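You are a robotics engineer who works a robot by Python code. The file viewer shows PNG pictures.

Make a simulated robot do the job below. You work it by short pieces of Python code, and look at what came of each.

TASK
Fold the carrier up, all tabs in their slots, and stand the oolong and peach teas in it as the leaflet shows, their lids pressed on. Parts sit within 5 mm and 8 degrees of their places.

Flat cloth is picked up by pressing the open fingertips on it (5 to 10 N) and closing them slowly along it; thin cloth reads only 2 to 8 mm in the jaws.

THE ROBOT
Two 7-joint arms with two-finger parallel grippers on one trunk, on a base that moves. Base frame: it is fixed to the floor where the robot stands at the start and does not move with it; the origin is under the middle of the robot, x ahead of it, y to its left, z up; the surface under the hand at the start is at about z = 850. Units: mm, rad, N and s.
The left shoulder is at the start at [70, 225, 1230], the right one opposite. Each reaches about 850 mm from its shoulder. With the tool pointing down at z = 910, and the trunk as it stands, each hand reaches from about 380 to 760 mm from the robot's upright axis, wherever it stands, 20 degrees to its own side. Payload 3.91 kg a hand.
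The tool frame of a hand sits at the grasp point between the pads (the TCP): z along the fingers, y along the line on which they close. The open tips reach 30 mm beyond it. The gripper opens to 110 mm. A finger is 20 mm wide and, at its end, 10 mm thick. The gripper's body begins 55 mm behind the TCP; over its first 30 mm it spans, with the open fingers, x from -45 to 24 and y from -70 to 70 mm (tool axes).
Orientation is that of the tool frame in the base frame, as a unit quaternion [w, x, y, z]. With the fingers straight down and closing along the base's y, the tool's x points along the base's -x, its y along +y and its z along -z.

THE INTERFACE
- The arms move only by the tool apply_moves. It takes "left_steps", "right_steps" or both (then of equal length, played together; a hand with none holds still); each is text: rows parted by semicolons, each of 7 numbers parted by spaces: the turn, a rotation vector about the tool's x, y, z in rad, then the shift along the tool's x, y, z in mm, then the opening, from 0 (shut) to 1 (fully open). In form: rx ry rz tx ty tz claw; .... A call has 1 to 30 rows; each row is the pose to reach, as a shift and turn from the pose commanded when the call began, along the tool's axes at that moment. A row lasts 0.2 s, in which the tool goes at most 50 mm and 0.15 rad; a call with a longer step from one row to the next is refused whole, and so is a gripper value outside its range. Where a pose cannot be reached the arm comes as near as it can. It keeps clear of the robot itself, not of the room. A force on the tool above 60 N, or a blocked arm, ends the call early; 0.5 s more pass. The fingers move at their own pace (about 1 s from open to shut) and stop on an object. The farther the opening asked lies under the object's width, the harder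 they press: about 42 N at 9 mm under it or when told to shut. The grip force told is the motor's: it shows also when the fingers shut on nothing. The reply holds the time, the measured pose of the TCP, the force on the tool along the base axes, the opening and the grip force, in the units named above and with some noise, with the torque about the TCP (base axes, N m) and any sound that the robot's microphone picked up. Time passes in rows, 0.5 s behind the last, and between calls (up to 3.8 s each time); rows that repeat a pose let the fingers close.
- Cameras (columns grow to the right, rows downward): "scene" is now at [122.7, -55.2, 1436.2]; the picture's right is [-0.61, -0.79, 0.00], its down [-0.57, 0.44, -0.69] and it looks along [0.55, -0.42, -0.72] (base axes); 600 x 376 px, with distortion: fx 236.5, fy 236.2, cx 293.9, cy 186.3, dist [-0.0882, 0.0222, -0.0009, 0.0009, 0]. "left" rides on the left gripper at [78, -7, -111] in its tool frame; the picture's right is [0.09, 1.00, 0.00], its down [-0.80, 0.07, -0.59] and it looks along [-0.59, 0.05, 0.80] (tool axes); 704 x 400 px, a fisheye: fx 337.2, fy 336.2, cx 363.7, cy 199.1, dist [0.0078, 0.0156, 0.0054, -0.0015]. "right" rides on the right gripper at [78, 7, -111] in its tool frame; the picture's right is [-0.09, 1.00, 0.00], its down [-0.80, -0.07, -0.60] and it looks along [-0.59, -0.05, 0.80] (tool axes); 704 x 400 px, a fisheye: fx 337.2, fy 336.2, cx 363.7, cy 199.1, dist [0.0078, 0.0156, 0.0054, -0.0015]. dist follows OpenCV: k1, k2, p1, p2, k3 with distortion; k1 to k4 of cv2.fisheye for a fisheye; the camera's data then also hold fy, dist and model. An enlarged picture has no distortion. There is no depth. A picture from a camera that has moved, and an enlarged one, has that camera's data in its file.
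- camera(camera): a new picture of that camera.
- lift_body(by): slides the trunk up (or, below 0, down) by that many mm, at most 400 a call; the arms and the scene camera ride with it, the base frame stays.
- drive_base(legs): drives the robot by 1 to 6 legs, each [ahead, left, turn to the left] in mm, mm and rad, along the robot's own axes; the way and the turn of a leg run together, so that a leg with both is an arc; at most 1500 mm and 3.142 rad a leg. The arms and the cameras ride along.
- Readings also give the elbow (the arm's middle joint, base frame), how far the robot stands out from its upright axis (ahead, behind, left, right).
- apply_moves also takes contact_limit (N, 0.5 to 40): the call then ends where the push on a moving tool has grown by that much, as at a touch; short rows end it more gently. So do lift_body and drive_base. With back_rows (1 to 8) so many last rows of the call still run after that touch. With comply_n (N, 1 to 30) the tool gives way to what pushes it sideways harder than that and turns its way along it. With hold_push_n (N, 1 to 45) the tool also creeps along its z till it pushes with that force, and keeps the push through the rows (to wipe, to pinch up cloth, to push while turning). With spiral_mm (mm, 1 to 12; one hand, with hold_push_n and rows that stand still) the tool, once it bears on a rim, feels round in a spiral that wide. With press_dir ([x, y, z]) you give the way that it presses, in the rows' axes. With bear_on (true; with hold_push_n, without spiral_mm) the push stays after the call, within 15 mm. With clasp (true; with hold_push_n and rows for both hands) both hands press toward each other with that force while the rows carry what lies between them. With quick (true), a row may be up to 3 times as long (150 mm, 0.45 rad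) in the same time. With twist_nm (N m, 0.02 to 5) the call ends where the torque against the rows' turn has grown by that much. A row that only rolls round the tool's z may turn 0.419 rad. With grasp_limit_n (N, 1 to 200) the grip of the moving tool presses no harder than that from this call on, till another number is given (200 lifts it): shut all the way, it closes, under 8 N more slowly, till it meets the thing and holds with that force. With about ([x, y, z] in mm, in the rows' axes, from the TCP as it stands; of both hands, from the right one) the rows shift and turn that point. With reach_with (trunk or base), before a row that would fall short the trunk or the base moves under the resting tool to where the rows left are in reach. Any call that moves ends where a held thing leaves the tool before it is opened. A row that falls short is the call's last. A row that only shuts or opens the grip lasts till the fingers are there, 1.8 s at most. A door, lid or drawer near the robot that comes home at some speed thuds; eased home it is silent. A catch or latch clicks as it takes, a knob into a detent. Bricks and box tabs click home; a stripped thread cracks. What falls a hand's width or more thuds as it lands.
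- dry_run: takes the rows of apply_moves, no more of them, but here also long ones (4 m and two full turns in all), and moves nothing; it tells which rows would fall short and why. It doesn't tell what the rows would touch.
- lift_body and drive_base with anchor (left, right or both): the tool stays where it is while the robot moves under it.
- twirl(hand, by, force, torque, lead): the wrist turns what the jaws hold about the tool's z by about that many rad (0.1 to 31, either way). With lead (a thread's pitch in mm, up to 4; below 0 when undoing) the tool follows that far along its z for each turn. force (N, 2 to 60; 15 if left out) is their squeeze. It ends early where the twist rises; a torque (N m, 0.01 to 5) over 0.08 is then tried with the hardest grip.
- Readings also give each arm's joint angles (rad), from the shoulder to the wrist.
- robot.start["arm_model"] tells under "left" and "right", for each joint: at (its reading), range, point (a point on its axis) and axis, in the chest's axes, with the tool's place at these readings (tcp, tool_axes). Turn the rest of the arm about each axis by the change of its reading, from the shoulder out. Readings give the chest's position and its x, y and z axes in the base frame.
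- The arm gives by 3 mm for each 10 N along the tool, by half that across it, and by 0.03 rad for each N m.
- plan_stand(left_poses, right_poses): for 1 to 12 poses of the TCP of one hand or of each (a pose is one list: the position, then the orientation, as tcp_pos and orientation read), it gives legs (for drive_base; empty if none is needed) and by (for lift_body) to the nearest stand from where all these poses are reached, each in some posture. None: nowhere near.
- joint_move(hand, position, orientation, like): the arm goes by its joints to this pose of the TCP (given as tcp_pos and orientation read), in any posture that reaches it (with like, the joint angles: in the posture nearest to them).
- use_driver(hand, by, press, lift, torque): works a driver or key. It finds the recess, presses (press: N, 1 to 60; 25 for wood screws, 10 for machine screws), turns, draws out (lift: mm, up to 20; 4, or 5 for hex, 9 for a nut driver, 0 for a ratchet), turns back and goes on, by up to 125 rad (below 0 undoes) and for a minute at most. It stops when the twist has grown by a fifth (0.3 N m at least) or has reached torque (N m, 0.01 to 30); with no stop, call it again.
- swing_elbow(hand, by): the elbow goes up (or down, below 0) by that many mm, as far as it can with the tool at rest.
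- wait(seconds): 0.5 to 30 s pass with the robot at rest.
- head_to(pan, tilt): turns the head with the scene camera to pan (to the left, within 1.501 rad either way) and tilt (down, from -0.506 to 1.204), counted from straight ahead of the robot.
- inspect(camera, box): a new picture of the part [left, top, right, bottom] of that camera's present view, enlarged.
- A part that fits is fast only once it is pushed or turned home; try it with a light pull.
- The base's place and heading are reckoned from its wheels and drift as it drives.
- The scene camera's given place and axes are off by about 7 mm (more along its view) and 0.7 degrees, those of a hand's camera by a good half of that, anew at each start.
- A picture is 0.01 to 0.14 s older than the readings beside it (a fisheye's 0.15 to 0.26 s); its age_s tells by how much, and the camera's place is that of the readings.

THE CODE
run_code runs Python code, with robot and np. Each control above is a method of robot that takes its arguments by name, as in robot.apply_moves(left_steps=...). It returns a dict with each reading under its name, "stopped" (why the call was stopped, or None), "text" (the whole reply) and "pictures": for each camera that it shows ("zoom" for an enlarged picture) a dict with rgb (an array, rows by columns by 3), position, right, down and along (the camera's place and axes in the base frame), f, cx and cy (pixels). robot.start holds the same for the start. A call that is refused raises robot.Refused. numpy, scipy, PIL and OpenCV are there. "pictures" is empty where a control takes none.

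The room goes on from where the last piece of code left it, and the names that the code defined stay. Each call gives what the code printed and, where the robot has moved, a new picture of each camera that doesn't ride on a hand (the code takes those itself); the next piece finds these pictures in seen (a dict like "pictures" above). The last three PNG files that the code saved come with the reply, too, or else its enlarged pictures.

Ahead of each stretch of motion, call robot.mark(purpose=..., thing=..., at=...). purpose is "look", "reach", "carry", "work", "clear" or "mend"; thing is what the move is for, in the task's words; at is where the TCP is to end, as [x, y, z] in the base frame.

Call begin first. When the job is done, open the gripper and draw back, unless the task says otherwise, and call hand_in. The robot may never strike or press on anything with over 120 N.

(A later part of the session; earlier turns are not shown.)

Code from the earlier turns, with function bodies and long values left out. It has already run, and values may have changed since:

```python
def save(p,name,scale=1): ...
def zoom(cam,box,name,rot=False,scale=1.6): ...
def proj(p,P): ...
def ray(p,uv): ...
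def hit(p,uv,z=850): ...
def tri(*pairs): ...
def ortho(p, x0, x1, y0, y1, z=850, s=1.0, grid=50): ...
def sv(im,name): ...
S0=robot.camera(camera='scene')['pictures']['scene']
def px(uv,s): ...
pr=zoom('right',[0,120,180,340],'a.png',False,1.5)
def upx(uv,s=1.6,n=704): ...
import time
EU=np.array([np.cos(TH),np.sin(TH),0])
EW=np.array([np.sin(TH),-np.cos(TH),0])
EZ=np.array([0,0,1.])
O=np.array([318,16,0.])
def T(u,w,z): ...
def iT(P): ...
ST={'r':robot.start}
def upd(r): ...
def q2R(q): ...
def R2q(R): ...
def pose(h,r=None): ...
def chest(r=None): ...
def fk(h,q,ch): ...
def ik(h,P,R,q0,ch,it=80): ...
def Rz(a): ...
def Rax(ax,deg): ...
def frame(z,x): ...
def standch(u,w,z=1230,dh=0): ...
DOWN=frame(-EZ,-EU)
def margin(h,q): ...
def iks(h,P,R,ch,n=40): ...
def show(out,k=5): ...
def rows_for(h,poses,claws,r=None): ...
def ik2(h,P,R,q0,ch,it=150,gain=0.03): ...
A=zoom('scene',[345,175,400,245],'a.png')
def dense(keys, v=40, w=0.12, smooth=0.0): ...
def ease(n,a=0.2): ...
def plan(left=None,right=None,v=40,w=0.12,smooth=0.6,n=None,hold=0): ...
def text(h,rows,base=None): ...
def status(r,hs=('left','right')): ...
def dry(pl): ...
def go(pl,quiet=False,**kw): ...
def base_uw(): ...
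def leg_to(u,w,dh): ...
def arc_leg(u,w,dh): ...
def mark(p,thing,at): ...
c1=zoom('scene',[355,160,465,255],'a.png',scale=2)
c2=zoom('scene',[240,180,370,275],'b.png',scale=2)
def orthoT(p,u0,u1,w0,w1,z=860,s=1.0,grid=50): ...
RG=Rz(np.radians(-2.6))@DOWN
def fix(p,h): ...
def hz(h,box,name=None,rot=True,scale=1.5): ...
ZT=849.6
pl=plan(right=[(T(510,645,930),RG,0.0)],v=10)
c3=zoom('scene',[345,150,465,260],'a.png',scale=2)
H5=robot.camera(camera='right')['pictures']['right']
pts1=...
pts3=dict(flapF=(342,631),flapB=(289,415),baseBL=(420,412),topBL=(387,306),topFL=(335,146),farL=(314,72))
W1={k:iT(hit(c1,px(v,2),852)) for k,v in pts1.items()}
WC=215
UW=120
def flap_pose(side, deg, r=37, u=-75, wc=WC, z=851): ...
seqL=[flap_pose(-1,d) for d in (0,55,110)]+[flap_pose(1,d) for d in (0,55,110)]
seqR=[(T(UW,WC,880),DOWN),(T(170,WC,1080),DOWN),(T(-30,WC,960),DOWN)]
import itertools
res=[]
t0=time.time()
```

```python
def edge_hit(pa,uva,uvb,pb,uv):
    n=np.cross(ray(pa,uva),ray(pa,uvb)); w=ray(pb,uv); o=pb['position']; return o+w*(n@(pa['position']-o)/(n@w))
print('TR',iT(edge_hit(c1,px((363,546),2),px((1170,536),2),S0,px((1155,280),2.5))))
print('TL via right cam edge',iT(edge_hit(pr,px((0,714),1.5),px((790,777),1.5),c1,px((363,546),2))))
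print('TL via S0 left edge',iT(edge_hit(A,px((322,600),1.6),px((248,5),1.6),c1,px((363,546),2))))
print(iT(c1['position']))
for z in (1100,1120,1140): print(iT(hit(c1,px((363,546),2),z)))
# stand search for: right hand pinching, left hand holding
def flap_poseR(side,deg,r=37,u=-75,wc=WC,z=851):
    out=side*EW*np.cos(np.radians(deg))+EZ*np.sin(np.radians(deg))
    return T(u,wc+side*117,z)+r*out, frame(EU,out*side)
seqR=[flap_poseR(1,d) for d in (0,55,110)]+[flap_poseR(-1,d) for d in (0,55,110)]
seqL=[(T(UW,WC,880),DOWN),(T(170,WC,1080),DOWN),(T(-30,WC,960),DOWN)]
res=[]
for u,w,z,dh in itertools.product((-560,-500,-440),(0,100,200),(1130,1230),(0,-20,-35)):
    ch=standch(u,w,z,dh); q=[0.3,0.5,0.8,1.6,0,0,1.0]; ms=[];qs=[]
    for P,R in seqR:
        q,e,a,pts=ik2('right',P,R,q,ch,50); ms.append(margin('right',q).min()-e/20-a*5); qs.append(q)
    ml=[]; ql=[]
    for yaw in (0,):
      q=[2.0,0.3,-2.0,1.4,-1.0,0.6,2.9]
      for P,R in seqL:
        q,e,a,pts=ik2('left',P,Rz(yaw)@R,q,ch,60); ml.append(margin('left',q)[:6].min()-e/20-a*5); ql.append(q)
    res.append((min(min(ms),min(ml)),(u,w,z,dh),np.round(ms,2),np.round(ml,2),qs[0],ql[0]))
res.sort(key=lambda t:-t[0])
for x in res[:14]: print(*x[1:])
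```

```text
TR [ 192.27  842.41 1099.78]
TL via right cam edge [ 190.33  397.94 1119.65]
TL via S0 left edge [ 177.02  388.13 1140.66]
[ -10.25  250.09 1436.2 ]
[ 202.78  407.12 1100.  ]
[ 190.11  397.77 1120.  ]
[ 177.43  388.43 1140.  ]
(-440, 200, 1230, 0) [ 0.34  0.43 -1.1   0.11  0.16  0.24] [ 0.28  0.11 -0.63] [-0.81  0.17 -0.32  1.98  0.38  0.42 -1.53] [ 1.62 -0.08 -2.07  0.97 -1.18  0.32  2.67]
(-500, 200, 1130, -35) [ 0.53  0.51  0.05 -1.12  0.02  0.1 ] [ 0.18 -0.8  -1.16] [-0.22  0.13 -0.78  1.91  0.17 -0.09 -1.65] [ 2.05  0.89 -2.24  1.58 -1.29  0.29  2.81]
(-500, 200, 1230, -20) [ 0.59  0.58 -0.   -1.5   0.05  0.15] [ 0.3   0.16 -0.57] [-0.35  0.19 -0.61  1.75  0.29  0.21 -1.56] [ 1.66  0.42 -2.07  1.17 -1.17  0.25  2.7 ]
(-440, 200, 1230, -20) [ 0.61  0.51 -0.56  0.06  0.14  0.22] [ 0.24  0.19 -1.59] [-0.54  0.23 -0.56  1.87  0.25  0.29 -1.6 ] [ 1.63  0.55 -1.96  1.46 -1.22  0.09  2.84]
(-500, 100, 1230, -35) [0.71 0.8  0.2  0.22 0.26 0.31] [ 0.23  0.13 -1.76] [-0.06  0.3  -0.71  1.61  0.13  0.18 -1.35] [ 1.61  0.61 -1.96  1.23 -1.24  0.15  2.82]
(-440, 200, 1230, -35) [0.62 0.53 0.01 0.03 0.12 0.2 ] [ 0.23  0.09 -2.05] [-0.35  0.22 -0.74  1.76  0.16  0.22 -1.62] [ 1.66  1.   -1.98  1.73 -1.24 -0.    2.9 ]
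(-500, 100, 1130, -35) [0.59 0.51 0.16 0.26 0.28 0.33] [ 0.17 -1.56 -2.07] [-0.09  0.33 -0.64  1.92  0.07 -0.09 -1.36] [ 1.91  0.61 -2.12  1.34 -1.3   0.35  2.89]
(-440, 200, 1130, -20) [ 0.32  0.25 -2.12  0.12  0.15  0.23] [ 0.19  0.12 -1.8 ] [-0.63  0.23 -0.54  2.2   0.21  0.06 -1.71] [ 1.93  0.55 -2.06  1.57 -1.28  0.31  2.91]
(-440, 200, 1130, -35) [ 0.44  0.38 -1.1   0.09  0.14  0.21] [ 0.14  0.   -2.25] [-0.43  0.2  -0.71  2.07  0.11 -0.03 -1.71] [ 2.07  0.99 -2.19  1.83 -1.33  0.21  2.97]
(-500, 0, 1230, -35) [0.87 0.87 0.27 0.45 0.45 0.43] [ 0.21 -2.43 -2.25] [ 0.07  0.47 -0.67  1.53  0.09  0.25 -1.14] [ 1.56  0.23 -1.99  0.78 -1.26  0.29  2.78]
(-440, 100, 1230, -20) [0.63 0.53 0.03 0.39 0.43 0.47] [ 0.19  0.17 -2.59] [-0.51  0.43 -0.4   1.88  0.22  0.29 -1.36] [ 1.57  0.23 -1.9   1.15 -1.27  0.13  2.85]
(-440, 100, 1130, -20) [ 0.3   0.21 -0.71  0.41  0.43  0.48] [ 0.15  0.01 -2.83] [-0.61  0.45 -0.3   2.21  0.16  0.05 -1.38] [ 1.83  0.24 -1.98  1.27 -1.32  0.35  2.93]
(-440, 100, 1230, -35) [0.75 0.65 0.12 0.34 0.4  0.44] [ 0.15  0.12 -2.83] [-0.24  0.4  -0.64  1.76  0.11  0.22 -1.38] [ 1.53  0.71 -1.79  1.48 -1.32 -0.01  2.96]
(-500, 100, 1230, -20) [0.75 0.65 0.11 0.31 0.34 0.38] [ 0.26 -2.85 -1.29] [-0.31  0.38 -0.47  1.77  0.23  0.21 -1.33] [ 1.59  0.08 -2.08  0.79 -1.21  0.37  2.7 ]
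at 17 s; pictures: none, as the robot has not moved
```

```python
mark('carry','carrier',T(120,215,880))
pl=plan(right=[(T(505,640,1060),RG,0.0),(T(490,560,1165),DOWN),(T(440,400,1188),DOWN)],v=28,smooth=1.2)
d=dry(pl)
if 'every row' in d['text']:
    r=go(pl); print(r['chest position'])
    H6=robot.camera(camera='right')['pictures']['right']; save(H6,'b.png',1.5)
```

```text
dry(19 rows): every row is in reach
t 21.8 stopped: None
  right uwz [ 438.4  399.4 1188.1] F [-0.1 -0.2 -0.5] M [-0.03  0.03  0.04] w 37.8 g 12.1 q [-0.04  2.43  0.06  1.77 -1.35  0.83  2.54] elb [ 178.  562. 1454.]
  * right joints allow a turn about the tool's z of : [0.524, -5.585]
[122.1, -221.7, 1228.2]
at 22 s; pictures: scene, b.png
```

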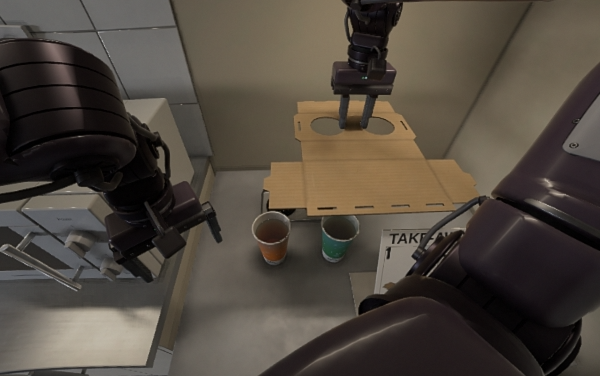

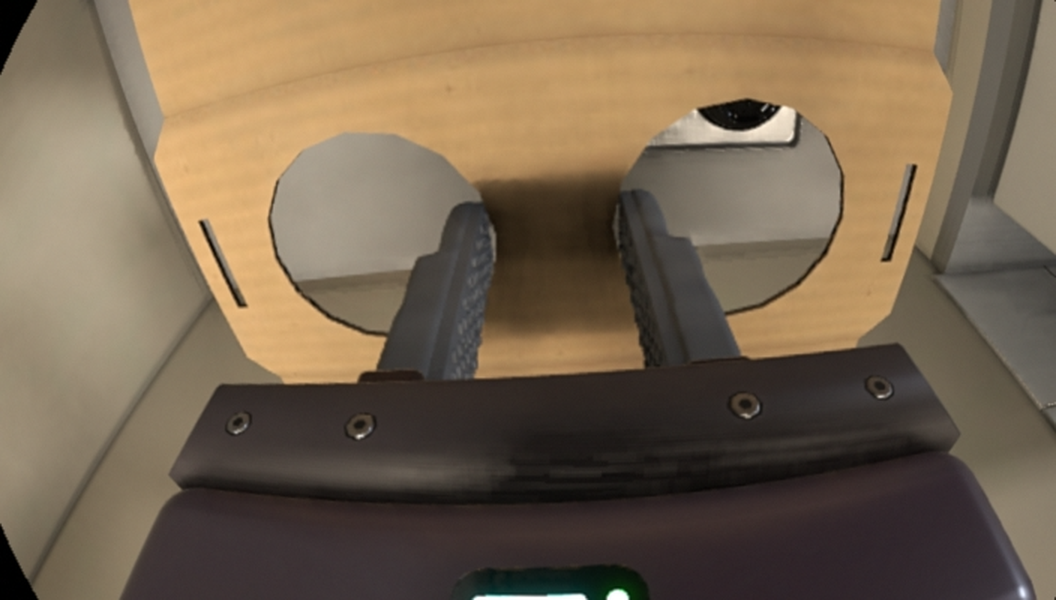

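```python
c4=zoom('scene',[260,85,490,230],'a.png',scale=2.2)
sv(orthoT(c4,180,580,190,610,1160,2.8,grid=20),'b.png')
P4=pose('right')
ch=standch(-462,92,1230,35.26); q=ST['r']['right_joint angles']
for z in (1188,1100,1000,880):
    q,e,a,pts=ik2('right',T(120,215,z),DOWN,q,ch,80); print(z,q,round(e,1),round(a,3),margin('right',q).min(),iT(pts[3]))
```

```text
1188 [-0.04  2.45  0.02  1.77 -1.3   0.85  2.54] 0.0 0.0 0.11260626116686234 [-140.07  369.63 1462.3 ]
1100 [-0.1   2.29 -0.01  1.89 -1.18  0.63  2.67] 0.0 0.0 0.2772231438288255 [-110.89  393.06 1425.6 ]
1000 [-0.29  2.11  0.01  1.91 -1.1   0.38  2.7 ] 0.0 0.0 0.2974609378662514 [ -72.85  405.16 1372.63]
880 [-0.77  1.98  0.22  1.81 -0.94  0.16  2.68] 0.0 0.0 0.31740921781388787 [ -33.19  395.66 1307.65]
at 22 s; pictures: a.png, b.png
```

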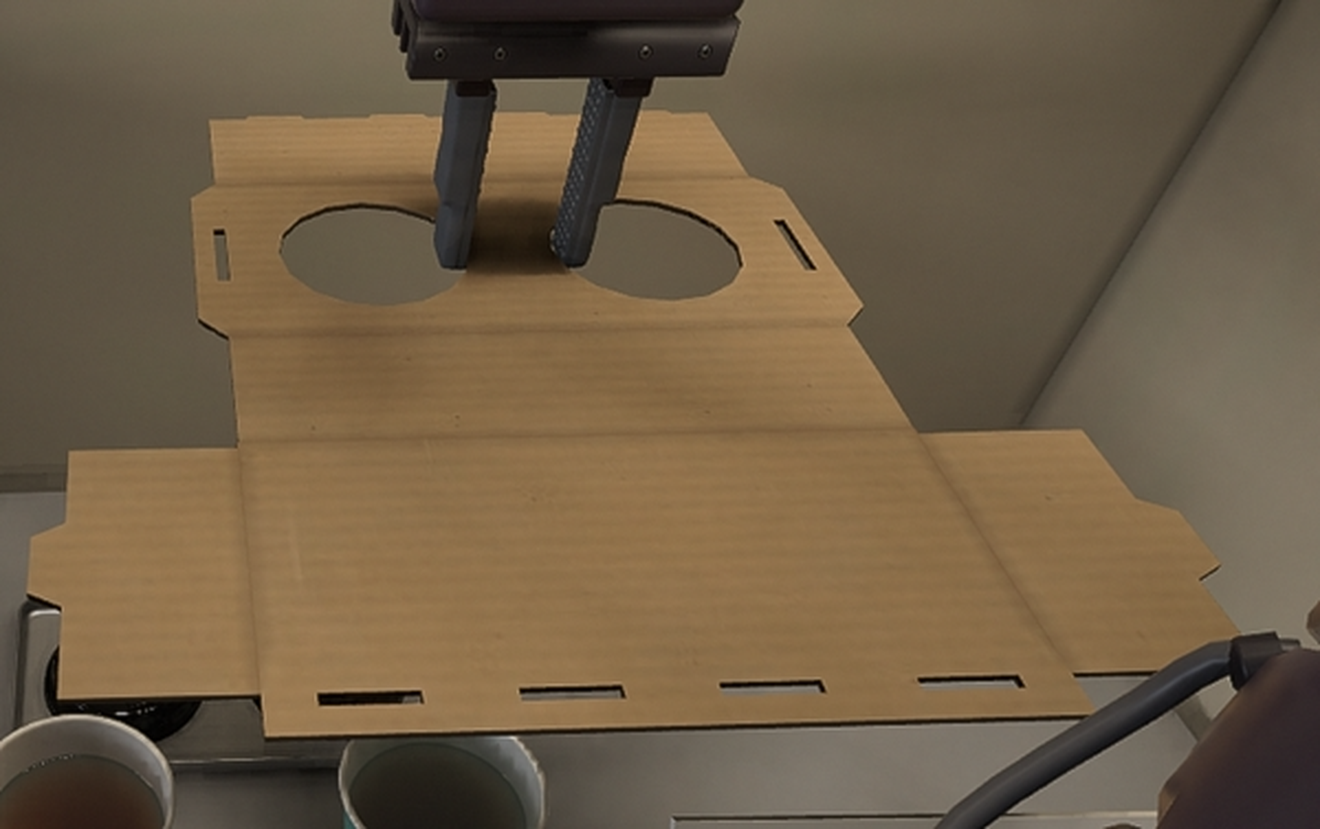

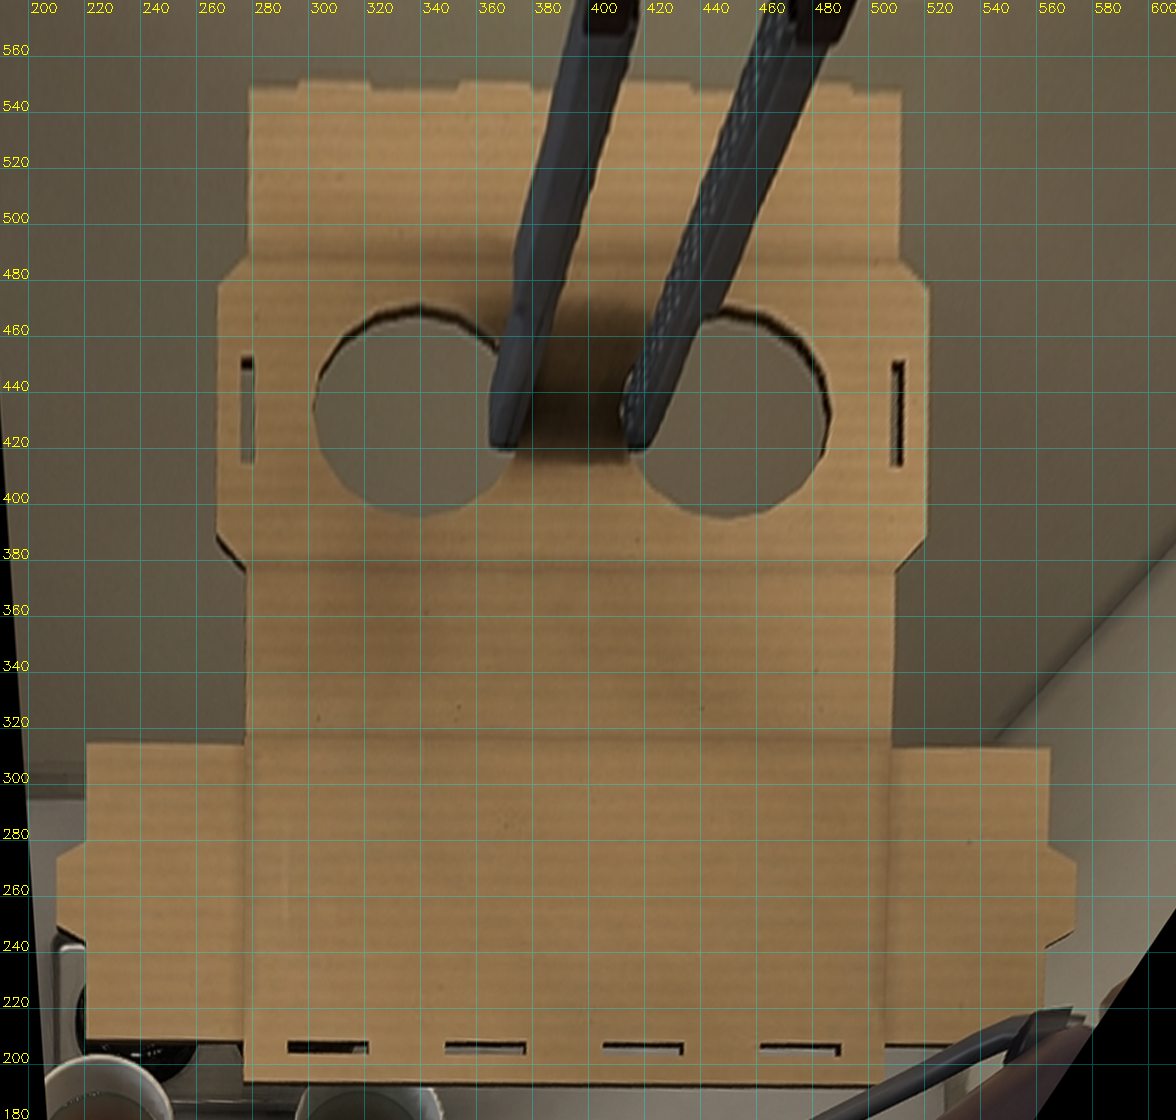

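```python
r=upd(robot.drive_base(legs=[arc_leg(-462,92,35.26)])); status(r); print(base_uw())
c5=zoom('scene',[200,80,500,300],'a.png',scale=2.2)
```

```text
t 24.8 stopped: None
  left uwz [-142.8 -105.3 1110.9] F [-0.2 -0.5 -0.2] M [-0.01  0.   -0.01] w 110.0 g 0.1 q [ 2.26  0.19 -1.78  1.88 -1.28  0.62 -3.  ] elb [-368. -294. 1416.]
  right uwz [ 120.1  217.3 1188.1] F [ 0.3 -0.3 -0.2] M [0.01 0.04 0.01] w 37.8 g 12.0 q [-0.04  2.43  0.07  1.77 -1.35  0.83  2.54] elb [-137.  382. 1456.]
(array([-462.94,   92.36]), np.float64(35.030762451075944))
at 25 s; pictures: scene, a.png
```

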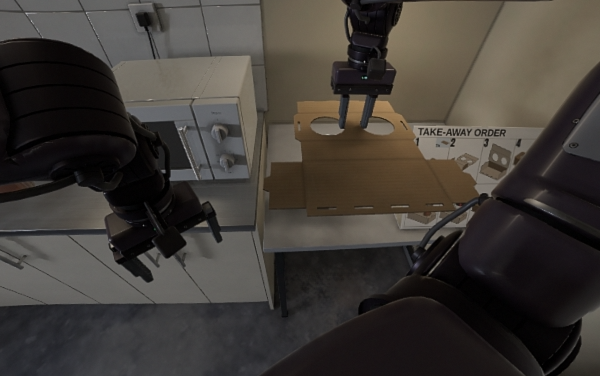

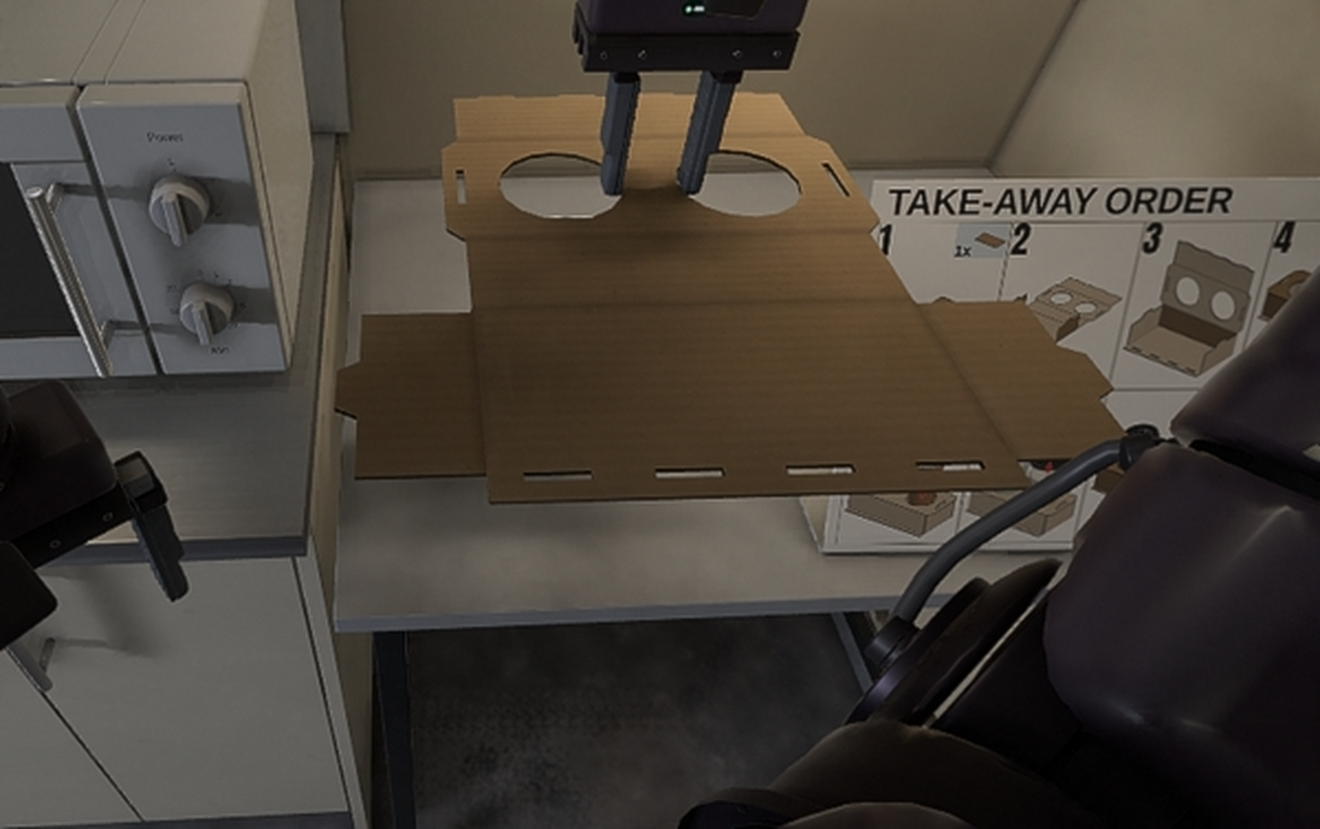

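```python
print('FL',iT(hit(c5,px((335,620),2.2),ZT)),'edge R',iT(hit(c5,px((930,598),2.2),ZT)),'leafBL',iT(hit(c5,px((826,553),2.2),ZT)),'leafTL',iT(hit(c5,px((873,181),2.2),1120)))
def circ(p,uvs,s,z):
    X=np.array([iT(hit(p,px(uv,s),z))[:2] for uv in uvs]); A_=np.c_[2*X,np.ones(len(X))]; c=np.linalg.lstsq(A_,(X**2).sum(1),rcond=None)[0]; return c[:2],np.sqrt(c[2]+c[0]**2+c[1]**2)
for z in (980,985,990,995):
    print(z,'orange',circ(c2,[(182,385),(488,372),(340,247),(340,506)],2,z),'green',circ(c2,[(722,335),(1027,372),(850,230),(890,485)],2,z))
print('bases',circ(c2,[(277,610),(357,670),(440,620)],2,ZT),circ(c2,[(737,580),(830,650),(900,605)],2,ZT))
```

```text
FL [ -2.93  -5.28 849.6 ] edge R [ -2.67 468.54 849.6 ] leafBL [ 42.4  400.81 849.6 ] leafTL [ 175.65  391.81 1120.  ]
980 orange (array([298.81, 210.16]), np.float64(45.21262251297682)) green (array([299.32, 370.01]), np.float64(45.16856227966213))
985 orange (array([295.42, 210.6 ]), np.float64(44.71708741309623)) green (array([295.93, 368.7 ]), np.float64(44.67351008457734))
990 orange (array([292.03, 211.03]), np.float64(44.221552313215966)) green (array([292.54, 367.39]), np.float64(44.1784578894905))
995 orange (array([288.65, 211.47]), np.float64(43.72601721333628)) green (array([289.14, 366.07]), np.float64(43.6834056944029))
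bases (array([296.9 , 210.29]), np.float64(29.826470144169612)) (array([297.15, 369.39]), np.float64(29.209904532855397))
at 25 s; pictures: none, as the robot has not moved
```

```python
pl=plan(right=[(T(108,215,1000),DOWN,0.0),(T(110,215,940),DOWN),(T(120,215,888),DOWN)],v=32,smooth=0.8)
d=dry(pl)
if 'every row' in d['text']:
    r=go(pl)
    r=go(plan(right=[(T(120,215,877),DOWN,0.0)],n=5),contact_limit=2)
    c6=zoom('scene',[220,130,460,290],'a.png',scale=2.2)
```

```text
dry(12 rows): every row is in reach
t 27.5 stopped: None
  right uwz [119.1 213.3 887.2] F [-0.1 -0.6 -0.3] M [-0.02  0.05  0.02] w 38.0 g 12.5 q [-0.68  2.09  0.09  1.85 -0.84  0.22  2.76] elb [ -35.  382. 1334.]
  * right joints allow a turn about the tool's z of : [0.349, -5.934]
t 29.1 stopped: stopped in row 5 (right hand): the force on the tool changed by as much as was asked; the commanded pose now lies on the row's line, as far along as the tool got
  right uwz [121.5 216.1 879.4] F [0.2 1.4 0. ] M [-0.03 -0.04 -0.01] w 38.0 g 12.1 q [-0.71  2.09  0.1   1.84 -0.82  0.21  2.75] elb [ -34.  382. 1330.]
  * right joints allow a turn about the tool's z of : [0.349, -5.934]
  * stopped in row 5 (right hand) : the force on the tool changed by as much as was asked; the commanded pose now lies on the row's line, as far along as the tool got
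at 29 s; pictures: scene, a.png
```

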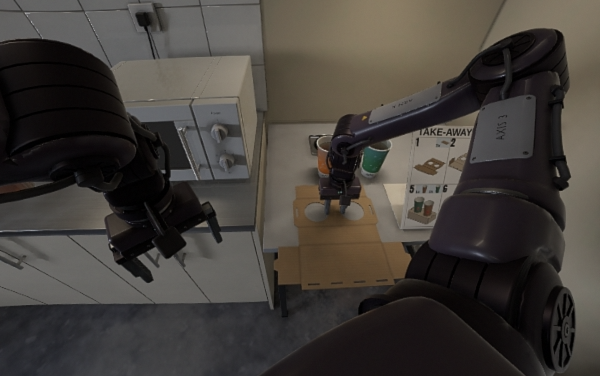

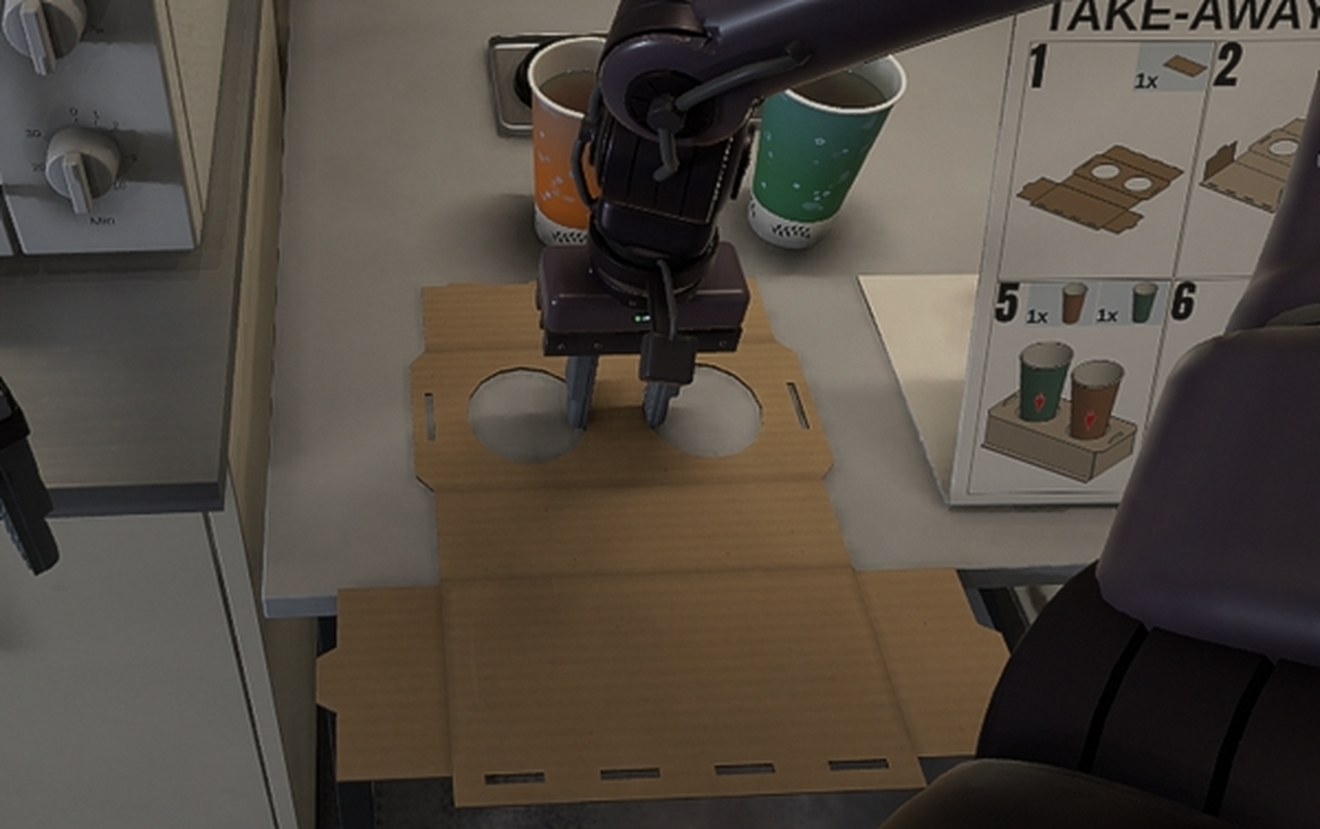

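```python
WC=216; UC=6.5   # centre line, back crease
DFAR=frame(-EZ,EU)
def web_pose(deg):
    Rr=Rax(EW,deg)   # +deg lifts far end
    return T(UC,WC,851)+Rr@(115*EU+29*EZ), Rr@DFAR
print(iT(web_pose(60)[0]))
TILT=Rax(EU,-20)
print('tilt z',iT(O+TILT@(-EZ)))
def evalseq(h,seq,q,ch,it=50):
    ms=[];qs=[];el=[]
    for P,R in seq:
        q,e,a,pts=ik2(h,P,R,q,ch,it); ms.append(margin(h,q).min()-e/20-a*5); qs.append(q); el.append(iT(pts[3]))
    return np.round(ms,2),qs,el
seqL=[(T(121,WC,980),DFAR),web_pose(0),web_pose(40),web_pose(75),(T(170,WC,1080),TILT@DFAR),(T(20,WC,1040),TILT@DFAR),(T(-50,WC,940),TILT@DFAR)]
seqR=[flap_poseR(1,d) for d in (0,55,115)]+[flap_poseR(-1,d) for d in (0,55,115)]+[(T(-110,WC+50,851),frame(EU,EW)),(T(-200,WC+50,851),frame(EU,EW))]
res=[]
for u,w,z,dh in itertools.product((-580,-520,-460),(50,130,210),(1170,1230,1290),(0,-15,-30)):
    ch=standch(u,w,z,dh)
    mr,qr,_=evalseq('right',seqR,[0.0,0.4,-0.6,1.6,0,0,-1.3],ch,40)
    ml,ql,_=evalseq('left',seqL,[2.0,0.3,-2.0,1.4,-1.0,0.6,-0.5],ch,40)
    res.append((min(min(mr),min(ml)),(u,w,z,dh),mr,ml))
res.sort(key=lambda t:-t[0])
for x in res[:14]: print(*x[1:])
```

```text
[ 38.89 216.   965.09]
tilt z [-0.    0.34 -0.94]
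(-520, 130, 1290, -15) [0.71 0.83 0.09 0.11 0.2  0.26 0.49 0.43] [0.28 0.09 0.41 0.23 0.19 0.34 0.53]
(-520, 50, 1170, -30) [0.73 0.64 0.13 0.39 0.39 0.39 0.64 0.44] [ 0.22  0.3   0.26 -0.28  0.22  0.43  0.51]
(-520, 130, 1170, -15) [ 0.55  0.47 -0.36  0.28  0.3   0.35  0.47  0.41] [ 0.18  0.27  0.33 -0.32  0.15  0.48  0.54]
(-520, 210, 1170, -15) [ 0.58  0.52 -1.1   0.    0.06  0.16  0.34  0.37] [ 0.25  0.32  0.35 -0.    0.15  0.45  0.48]
(-520, 130, 1230, -15) [0.75 0.66 0.01 0.23 0.27 0.32 0.48 0.42] [ 0.25  0.27  0.35 -1.41  0.2   0.5   0.51]
(-520, 130, 1170, -30) [0.7  0.62 0.08 0.16 0.21 0.27 0.56 0.47] [ 0.22  0.31  0.24 -1.55  0.23  0.36  0.39]
(-580, 130, 1170, -30) [0.59 0.72 0.2  0.04 0.09 0.17 0.55 0.44] [ 0.16  0.26  0.29 -1.65  0.05  0.33  0.47]
(-460, 210, 1290, 0) [ 0.58  0.61 -0.83 -1.76  0.06  0.16  0.32  0.38] [0.29 0.21 0.44 0.25 0.21 0.38 0.54]
(-520, 50, 1230, -30) [0.76 0.82 0.16 0.34 0.35 0.36 0.81 0.66] [ 0.26  0.34  0.27 -1.84  0.26  0.48  0.5 ]
(-520, 210, 1170, 0) [ 0.46  0.39 -1.92  0.11  0.14  0.22  0.34  0.38] [-1.54 -1.07  0.44  0.03 -1.07  0.44  0.49]
(-460, 130, 1170, -30) [ 0.55  0.46 -0.32  0.27  0.32  0.38  0.56  0.42] [ 0.25  0.33  0.23 -2.07  0.28  0.38  0.21]
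(-460, 50, 1170, -30) [0.58 0.48 0.03 0.5  0.51 0.54 0.5  0.36] [ 0.28  0.34  0.25 -2.22  0.3   0.48  0.4 ]
(-460, 210, 1170, -15) [ 0.46  0.39 -2.08  0.07  0.11  0.2   0.39  0.4 ] [ 0.29  0.35  0.3  -2.37  0.24  0.46  0.27]
(-460, 210, 1170, 0) [ 0.37  0.29 -2.48  0.11  0.15  0.23  0.35  0.37] [ 0.28  0.29  0.38 -2.17  0.26  0.55  0.5 ]
at 29 s; pictures: none, as the robot has not moved
```

```python
def fpose(side,deg,r=37,u=-80,wc=None,z=851):
    wc=WC if wc is None else wc
    out=side*EW*np.cos(np.radians(deg))+EZ*np.sin(np.radians(deg))
    return T(u,wc+side*115,z)+r*out, frame(EU,-out)
seqR=[fpose(1,d) for d in (0,55,120)]+[fpose(-1,d) for d in (0,55,120)]+[(T(-110,WC+50,851),frame(EU,EW)),(T(-200,WC+50,851),frame(EU,EW))]
seqL=[(T(121,WC,980),DFAR),web_pose(0),web_pose(40),web_pose(58),web_pose(75),(T(170,WC,1080),TILT@DFAR),(T(20,WC,1040),TILT@DFAR),(T(-50,WC,940),TILT@DFAR)]
res=[]
for u,w,z,dh in itertools.product((-540,-500),(60,110,160),(1230,1270),(-10,-20,-30)):
    ch=standch(u,w,z,dh)
    mr,qr,er=evalseq('right',seqR,[0.0,0.4,-0.6,1.6,0,0,1.8],ch,40)
    ml,ql,el=evalseq('left',seqL,[2.0,0.3,-2.0,1.4,-1.0,0.6,-0.5],ch,40)
    res.append((min(min(mr),min(ml)),(u,w,z,dh),mr,ml,qr,ql,er,el))
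res.sort(key=lambda t:-t[0])
for x in res[:12]: print(*x[1:4])
x=res[0]
for q,e in zip(x[4],x[6]): print('R',q,e.round())
for q,e in zip(x[5],x[7]): print('L',q,e.round())
```

```text
(-540, 110, 1230, -20) [0.74 0.74 0.76 0.24 0.29 0.33 0.55 0.46] [ 0.21  0.2   0.34  0.18 -0.75  0.18  0.5   0.51]
(-500, 60, 1230, -30) [0.79 0.75 0.74 0.38 0.42 0.44 0.7  0.59] [ 0.28  0.36  0.26  0.11 -1.97  0.28  0.48  0.49]
(-540, 110, 1270, -20) [0.7  0.84 0.74 0.18 0.25 0.3  0.52 0.44] [ 0.23  0.07  0.39  0.17 -2.16  0.2   0.49  0.5 ]
(-500, 160, 1230, -10) [0.66 0.58 0.61 0.19 0.23 0.29 0.44 0.41] [ 0.29  0.31  0.36  0.18 -2.32  0.22  0.49  0.49]
(-500, 160, 1230, -20) [0.72 0.65 0.69 0.13 0.19 0.26 0.48 0.43] [ 0.3   0.37  0.32  0.14 -2.34  0.24  0.45  0.46]
(-540, 160, 1230, -10) [0.73 0.66 0.64 0.15 0.2  0.27 0.42 0.39] [-0.03 -2.38  0.42  0.25 -0.1   0.05  0.51  0.52]
(-540, 60, 1230, -30) [0.71 0.86 0.86 0.31 0.36 0.38 0.67 0.56] [ 0.25  0.32  0.29  0.13 -2.42  0.23  0.48  0.5 ]
(-500, 110, 1230, -20) [0.74 0.64 0.66 0.3  0.33 0.37 0.58 0.49] [ 0.29  0.35  0.3   0.14 -2.44  0.26  0.48  0.49]
(-540, 160, 1230, -20) [0.66 0.75 0.7  0.07 0.14 0.22 0.45 0.4 ] [ 0.27  0.34  0.36  0.18 -2.59  0.19  0.46  0.49]
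(-500, 110, 1270, -20) [0.75 0.78 0.74 0.25 0.31 0.35 0.55 0.47] [ 0.32  0.37  0.32  0.12 -2.63  0.26  0.47  0.48]
(-500, 160, 1270, -10) [0.73 0.72 0.61 0.13 0.2  0.26 0.42 0.4 ] [ 0.31  0.26  0.39  0.16 -2.72  0.22  0.47  0.48]
(-500, 110, 1230, -10) [0.66 0.56 0.58 0.35 0.36 0.39 0.53 0.45] [ 0.13  0.05  0.35  0.16 -2.84  0.23  0.56  0.55]
R [-0.19  0.34 -0.53  1.68  0.25  0.18  1.81] [-612.  416.  946.]
R [-0.09  0.48 -0.75  1.78  0.46  0.05  0.95] [-599.  459.  958.]
R [ 0.06  0.5  -1.03  1.76  0.69 -0.03 -0.14] [-565.  477.  961.]
R [ 0.12 -0.16 -1.4   1.16  1.04  0.04 -1.32] [-487.  295.  940.]
R [-0.01 -0.11 -1.22  1.37  0.88  0.09 -0.57] [-524.  297.  935.]
R [-0.15 -0.07 -1.    1.52  0.65  0.16  0.43] [-566.  297.  935.]
R [ 0.12  0.46 -1.29  1.66  0.92 -0.01 -1.17] [-548.  467.  956.]
R [-0.09  0.59 -1.3   1.83  1.    0.12 -1.26] [-614.  480.  971.]
L [ 1.79 -0.02 -2.36  0.66 -1.22  0.75 -0.49] [-122.   42. 1283.]
L [ 1.55 -0.08 -2.36  0.47 -1.13  0.68 -0.51] [-126.   59. 1211.]
L [ 1.81  0.26 -2.13  1.55 -1.12 -0.45  0.07] [-101.  -36. 1291.]
L [ 1.88  0.06 -2.28  1.71 -1.29 -0.7   0.51] [-119.   18. 1310.]
L [ 1.92 -0.4  -2.57  1.72 -1.47 -0.62  1.13] [-191.  130. 1308.]
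L [ 1.96  0.16 -2.39  0.73 -0.88  0.99 -0.34] [-116.  -14. 1331.]
L [ 2.03  0.55 -2.07  1.6  -0.95  0.44 -0.07] [-117. -129. 1340.]
L [ 1.83  0.6  -2.05  1.82 -0.85  0.14  0.01] [-104. -139. 1288.]
at 29 s; pictures: none, as the robot has not moved
```

```python
mark('clear','carrier',T(45,205,1060))
P,R=pose('right')
pl=plan(right=[(P+[0,0,60],DOWN,0.55),(T(45,205,1060),DOWN,0.45)],v=35)
pl['right']=[(P+[0,0,0.3],R,0.55)]*2+[(a,b,0.55) for a,b,c in pl['right']]
d=dry(pl)
if 'every row' in d['text']:
    r=go(pl,grasp_limit_n=15)
    S7=robot.camera(camera='scene')['pictures']['scene']; save(S7,'a.png',1.6)
    c7=zoom('scene',[250,130,440,300],'/tmp/x.png',scale=2.2)
    sv(orthoT(c7,-140,300,-20,450,852,2.2,grid=50),'b.png')
```

```text
dry(10 rows): every row is in reach
t 32.0 stopped: None
  right uwz [  44.3  203.6 1060.3] F [0.1 0.2 0. ] M [-0.01 -0.01 -0.04] w 60.1 g 0.1 q [ 0.08  2.13 -0.04  2.21 -1.25  0.47  2.86] elb [-125.  442. 1391.]
  * right joints allow a turn about the tool's z of : [0.175, -5.934]
at 32 s; pictures: scene, a.png, x.png, b.png
```

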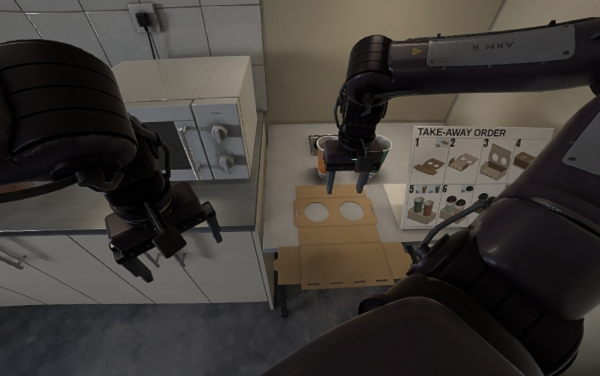

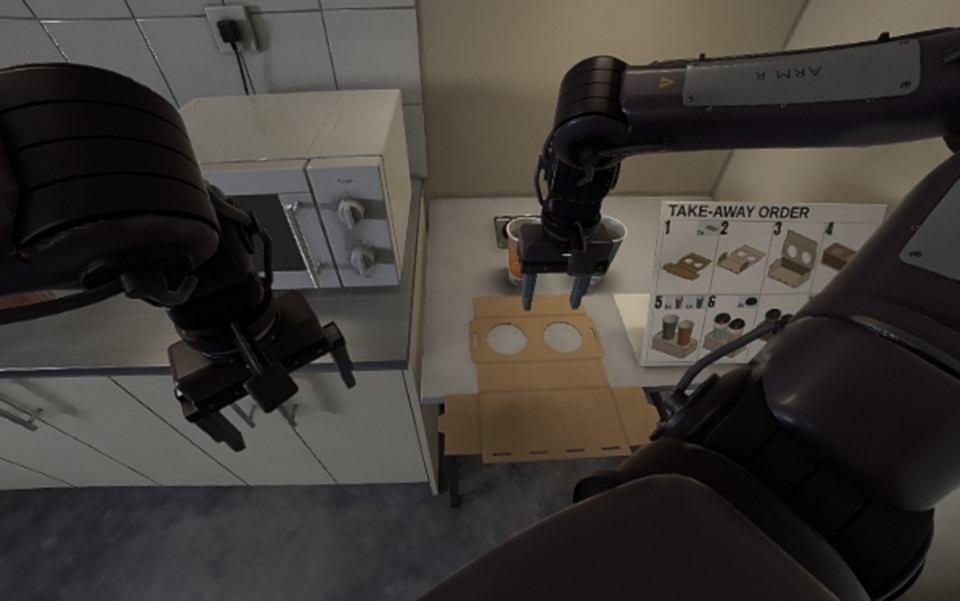

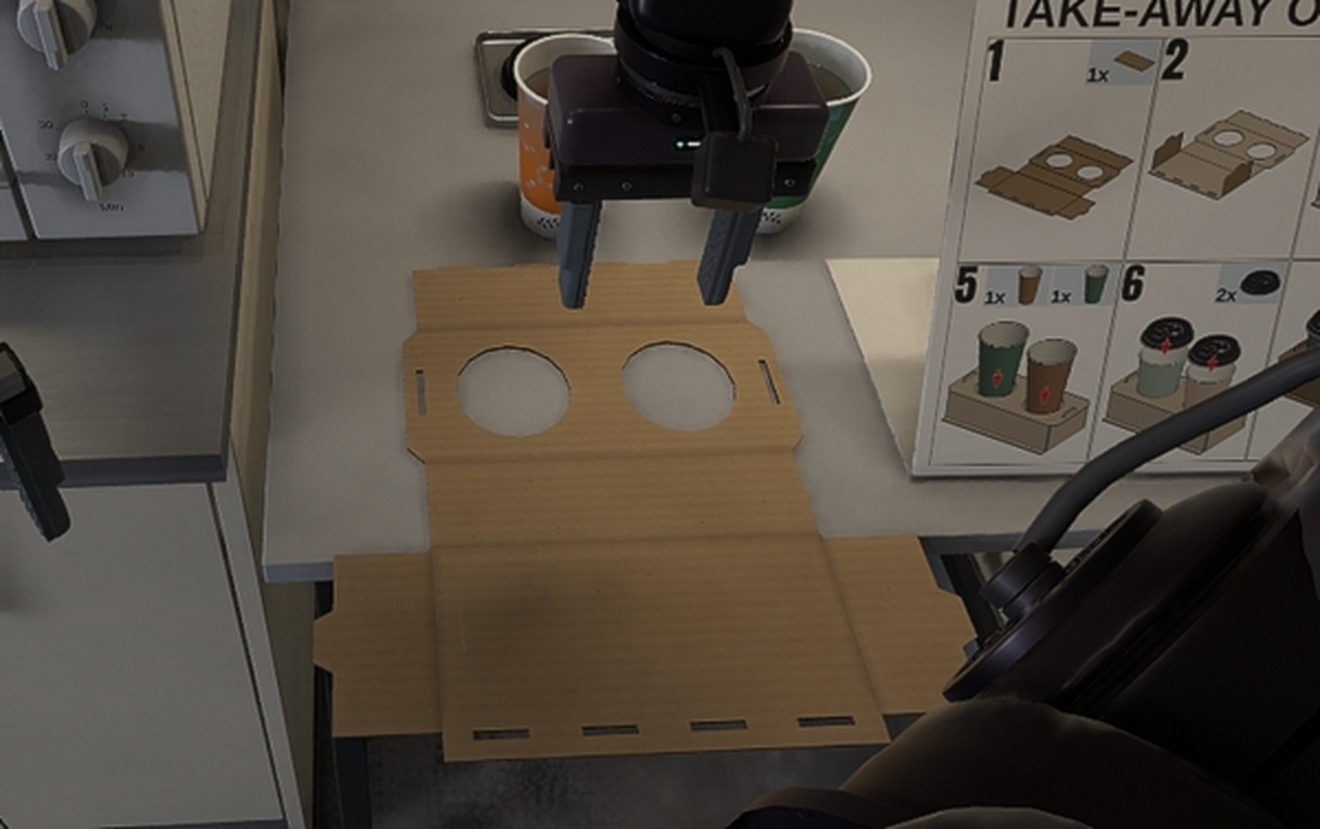

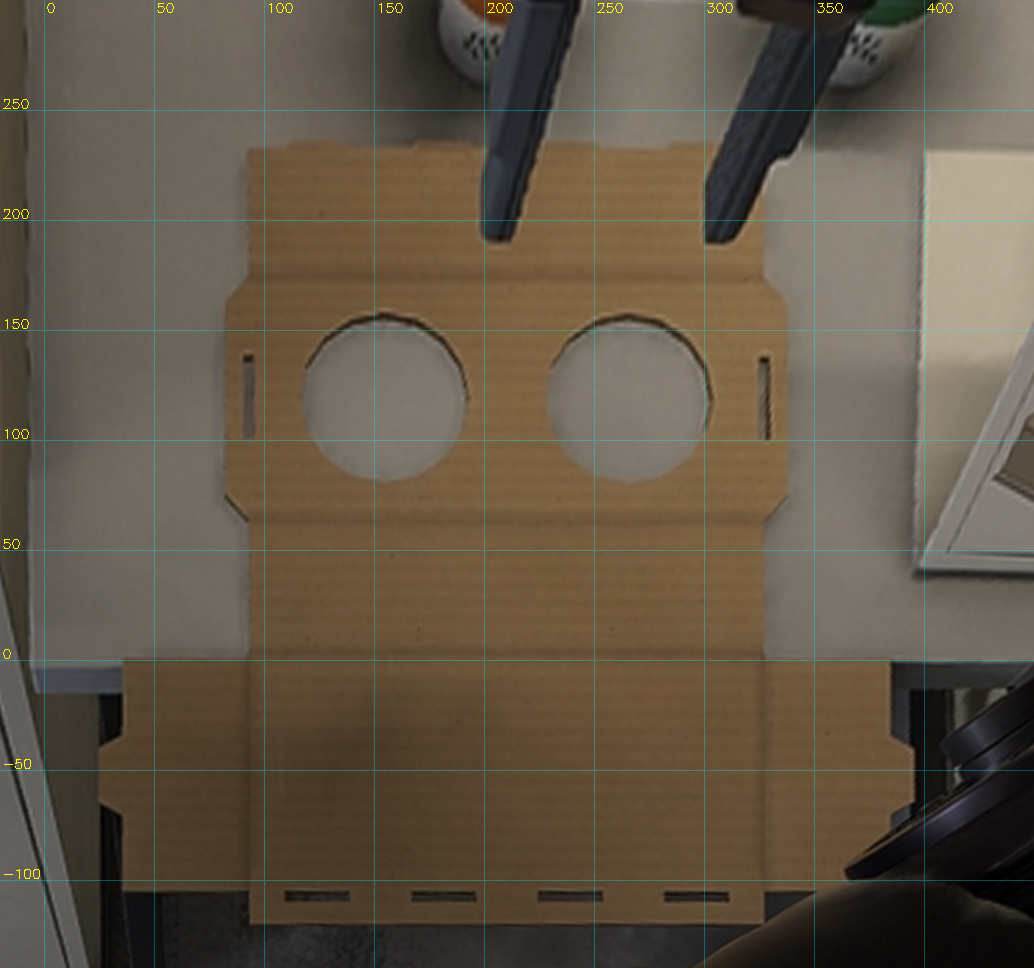

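```python
mark('reach','carrier',T(121,216,880))
r=upd(robot.drive_base(legs=[arc_leg(-510,100,-22)])); status(r); print(base_uw(),r['stands out'])
r=upd(robot.head_to(pan=0.12,tilt=0.92))
```

```text
t 35.1 stopped: None
  left uwz [-170.   263.  1111.1] F [ 0.4 -0.6 -0.4] M [-0.01  0.02  0.01] w 110.0 g 0.1 q [ 2.26  0.19 -1.78  1.88 -1.28  0.62 -3.  ] elb [-132.  -31. 1417.]
  right uwz [-328.8  586.3 1061.4] F [ 0.2  0.3 -0.8] M [0.01 0.01 0.02] w 60.1 g 0.1 q [ 0.08  2.13 -0.04  2.2  -1.25  0.47  2.86] elb [-617.  573. 1390.]
(array([-510.83,   99.14]), np.float64(-21.921242384927886)) [421.0, 265.0, 323.0, 562.0]
at 37 s; pictures: scene
```

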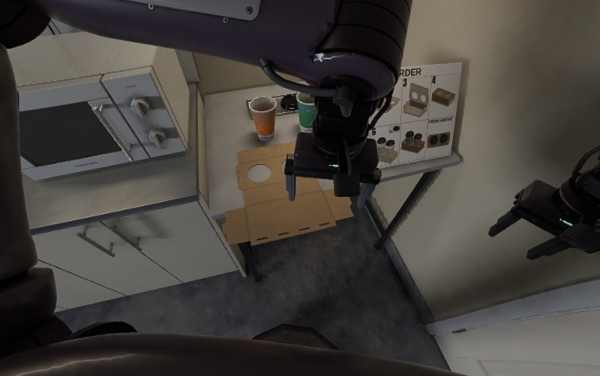

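```python
c8=zoom('scene',[210,120,380,260],'a.png',scale=2)
sv(orthoT(c8,-140,300,-20,450,852,2.2,grid=50),'b.png')
# right arm: joint-linear path preview
ch=chest(); q0=np.array(ST['r']['right_joint angles'])
Ppre,Rpre=fpose(1,0,u=-165)
q1,e,a,pts=ik2('right',Ppre,Rpre,[-0.19,0.34,-0.53,1.68,0.25,0.18,1.81],ch); print(q1,e,a)
for s in np.linspace(0,1,9):
    p,R,pts,_=fk('right',q0+(q1-q0)*s,ch); print(round(s,2),iT(p).round(),iT(pts[3]).round(),iT(pts[5]).round())
pl=plan(right=[(T(-230,520,950),frame(EU-EZ*0.8,-EW),0.4),(Ppre,Rpre,0.4)])
dry(pl)
pl=plan(left=[(T(-40,240,1080),Rz(np.radians(0))@frame(-EZ,EW),0.7),(T(110,216,1000),DFAR,0.6)]); dry(pl)
q=np.array(ST['r']['left_joint angles'])
for P,R,c in pl['left'][::3]+pl['left'][-1:]:
    q,e,a,pts=ik2('left',P,R,q,ch,30); print(q,round(e,1),round(a,2))
```

```text
[-0.46  0.54 -0.54  1.89  0.36  0.28  1.85] 3.070294407527706e-09 3.018006270948692e-12
0.0 [-330.  584. 1063.] [-617.  575. 1390.] [-331.  584. 1253.]
0.12 [-288.  547. 1011.] [-617.  604. 1335.] [-320.  593. 1193.]
0.25 [-251.  505.  972.] [-619.  619. 1274.] [-313.  591. 1130.]
0.38 [-218.  466.  945.] [-625.  620. 1213.] [-310.  577. 1069.]
0.5 [-191.  434.  926.] [-634.  607. 1153.] [-313.  553. 1011.]
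0.62 [-171.  411.  910.] [-644.  580. 1098.] [-320.  520.  958.]
0.75 [-160.  394.  893.] [-657.  540. 1050.] [-330.  476.  912.]
0.88 [-157.  381.  873.] [-668.  491. 1013.] [-342.  425.  876.]
1.0 [-165.  368.  851.] [-678.  433.  988.] [-355.  368.  851.]
dry(18 rows): every row is in reach
dry(36 rows): left hand would fall short: row 15 (row 15: joint 3, 7 at its end (1 is at the shoulder); short by 16.0 mm and 3.473 rad; another posture of the arm reaches the last pose; with reach_with the robot looks for a place from which the rows are in reach)
[ 2.51  0.12 -2.04  1.92 -0.91  0.77 -2.86] 0.0 0.0
[ 2.52  0.12 -2.08  1.91 -0.88  0.77 -2.72] 0.0 0.0
[ 2.47  0.15 -2.08  1.87 -0.95  0.74 -2.5 ] 0.0 0.0
[ 2.41  0.17 -2.09  1.83 -1.01  0.71 -2.25] 0.0 0.0
[ 2.37  0.19 -2.11  1.78 -1.05  0.69 -1.98] 0.0 0.0
[ 2.33  0.2  -2.14  1.72 -1.07  0.68 -1.71] 0.0 0.0
[ 2.3   0.21 -2.16  1.66 -1.09  0.67 -1.43] 0.0 0.0
[ 2.24  0.21 -2.19  1.57 -1.11  0.65 -1.17] 0.0 0.0
[ 2.16  0.21 -2.22  1.46 -1.13  0.63 -0.93] 0.0 0.0
[ 2.08  0.19 -2.24  1.33 -1.15  0.62 -0.69] 0.0 0.0
[ 2.    0.17 -2.26  1.17 -1.17  0.62 -0.47] 0.0 0.0
[ 1.95  0.15 -2.27  1.06 -1.18  0.63 -0.34] 0.0 0.0
[ 1.94  0.14 -2.27  1.03 -1.19  0.64 -0.3 ] 0.0 0.0
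at 37 s; pictures: scene, a.png, b.png
```

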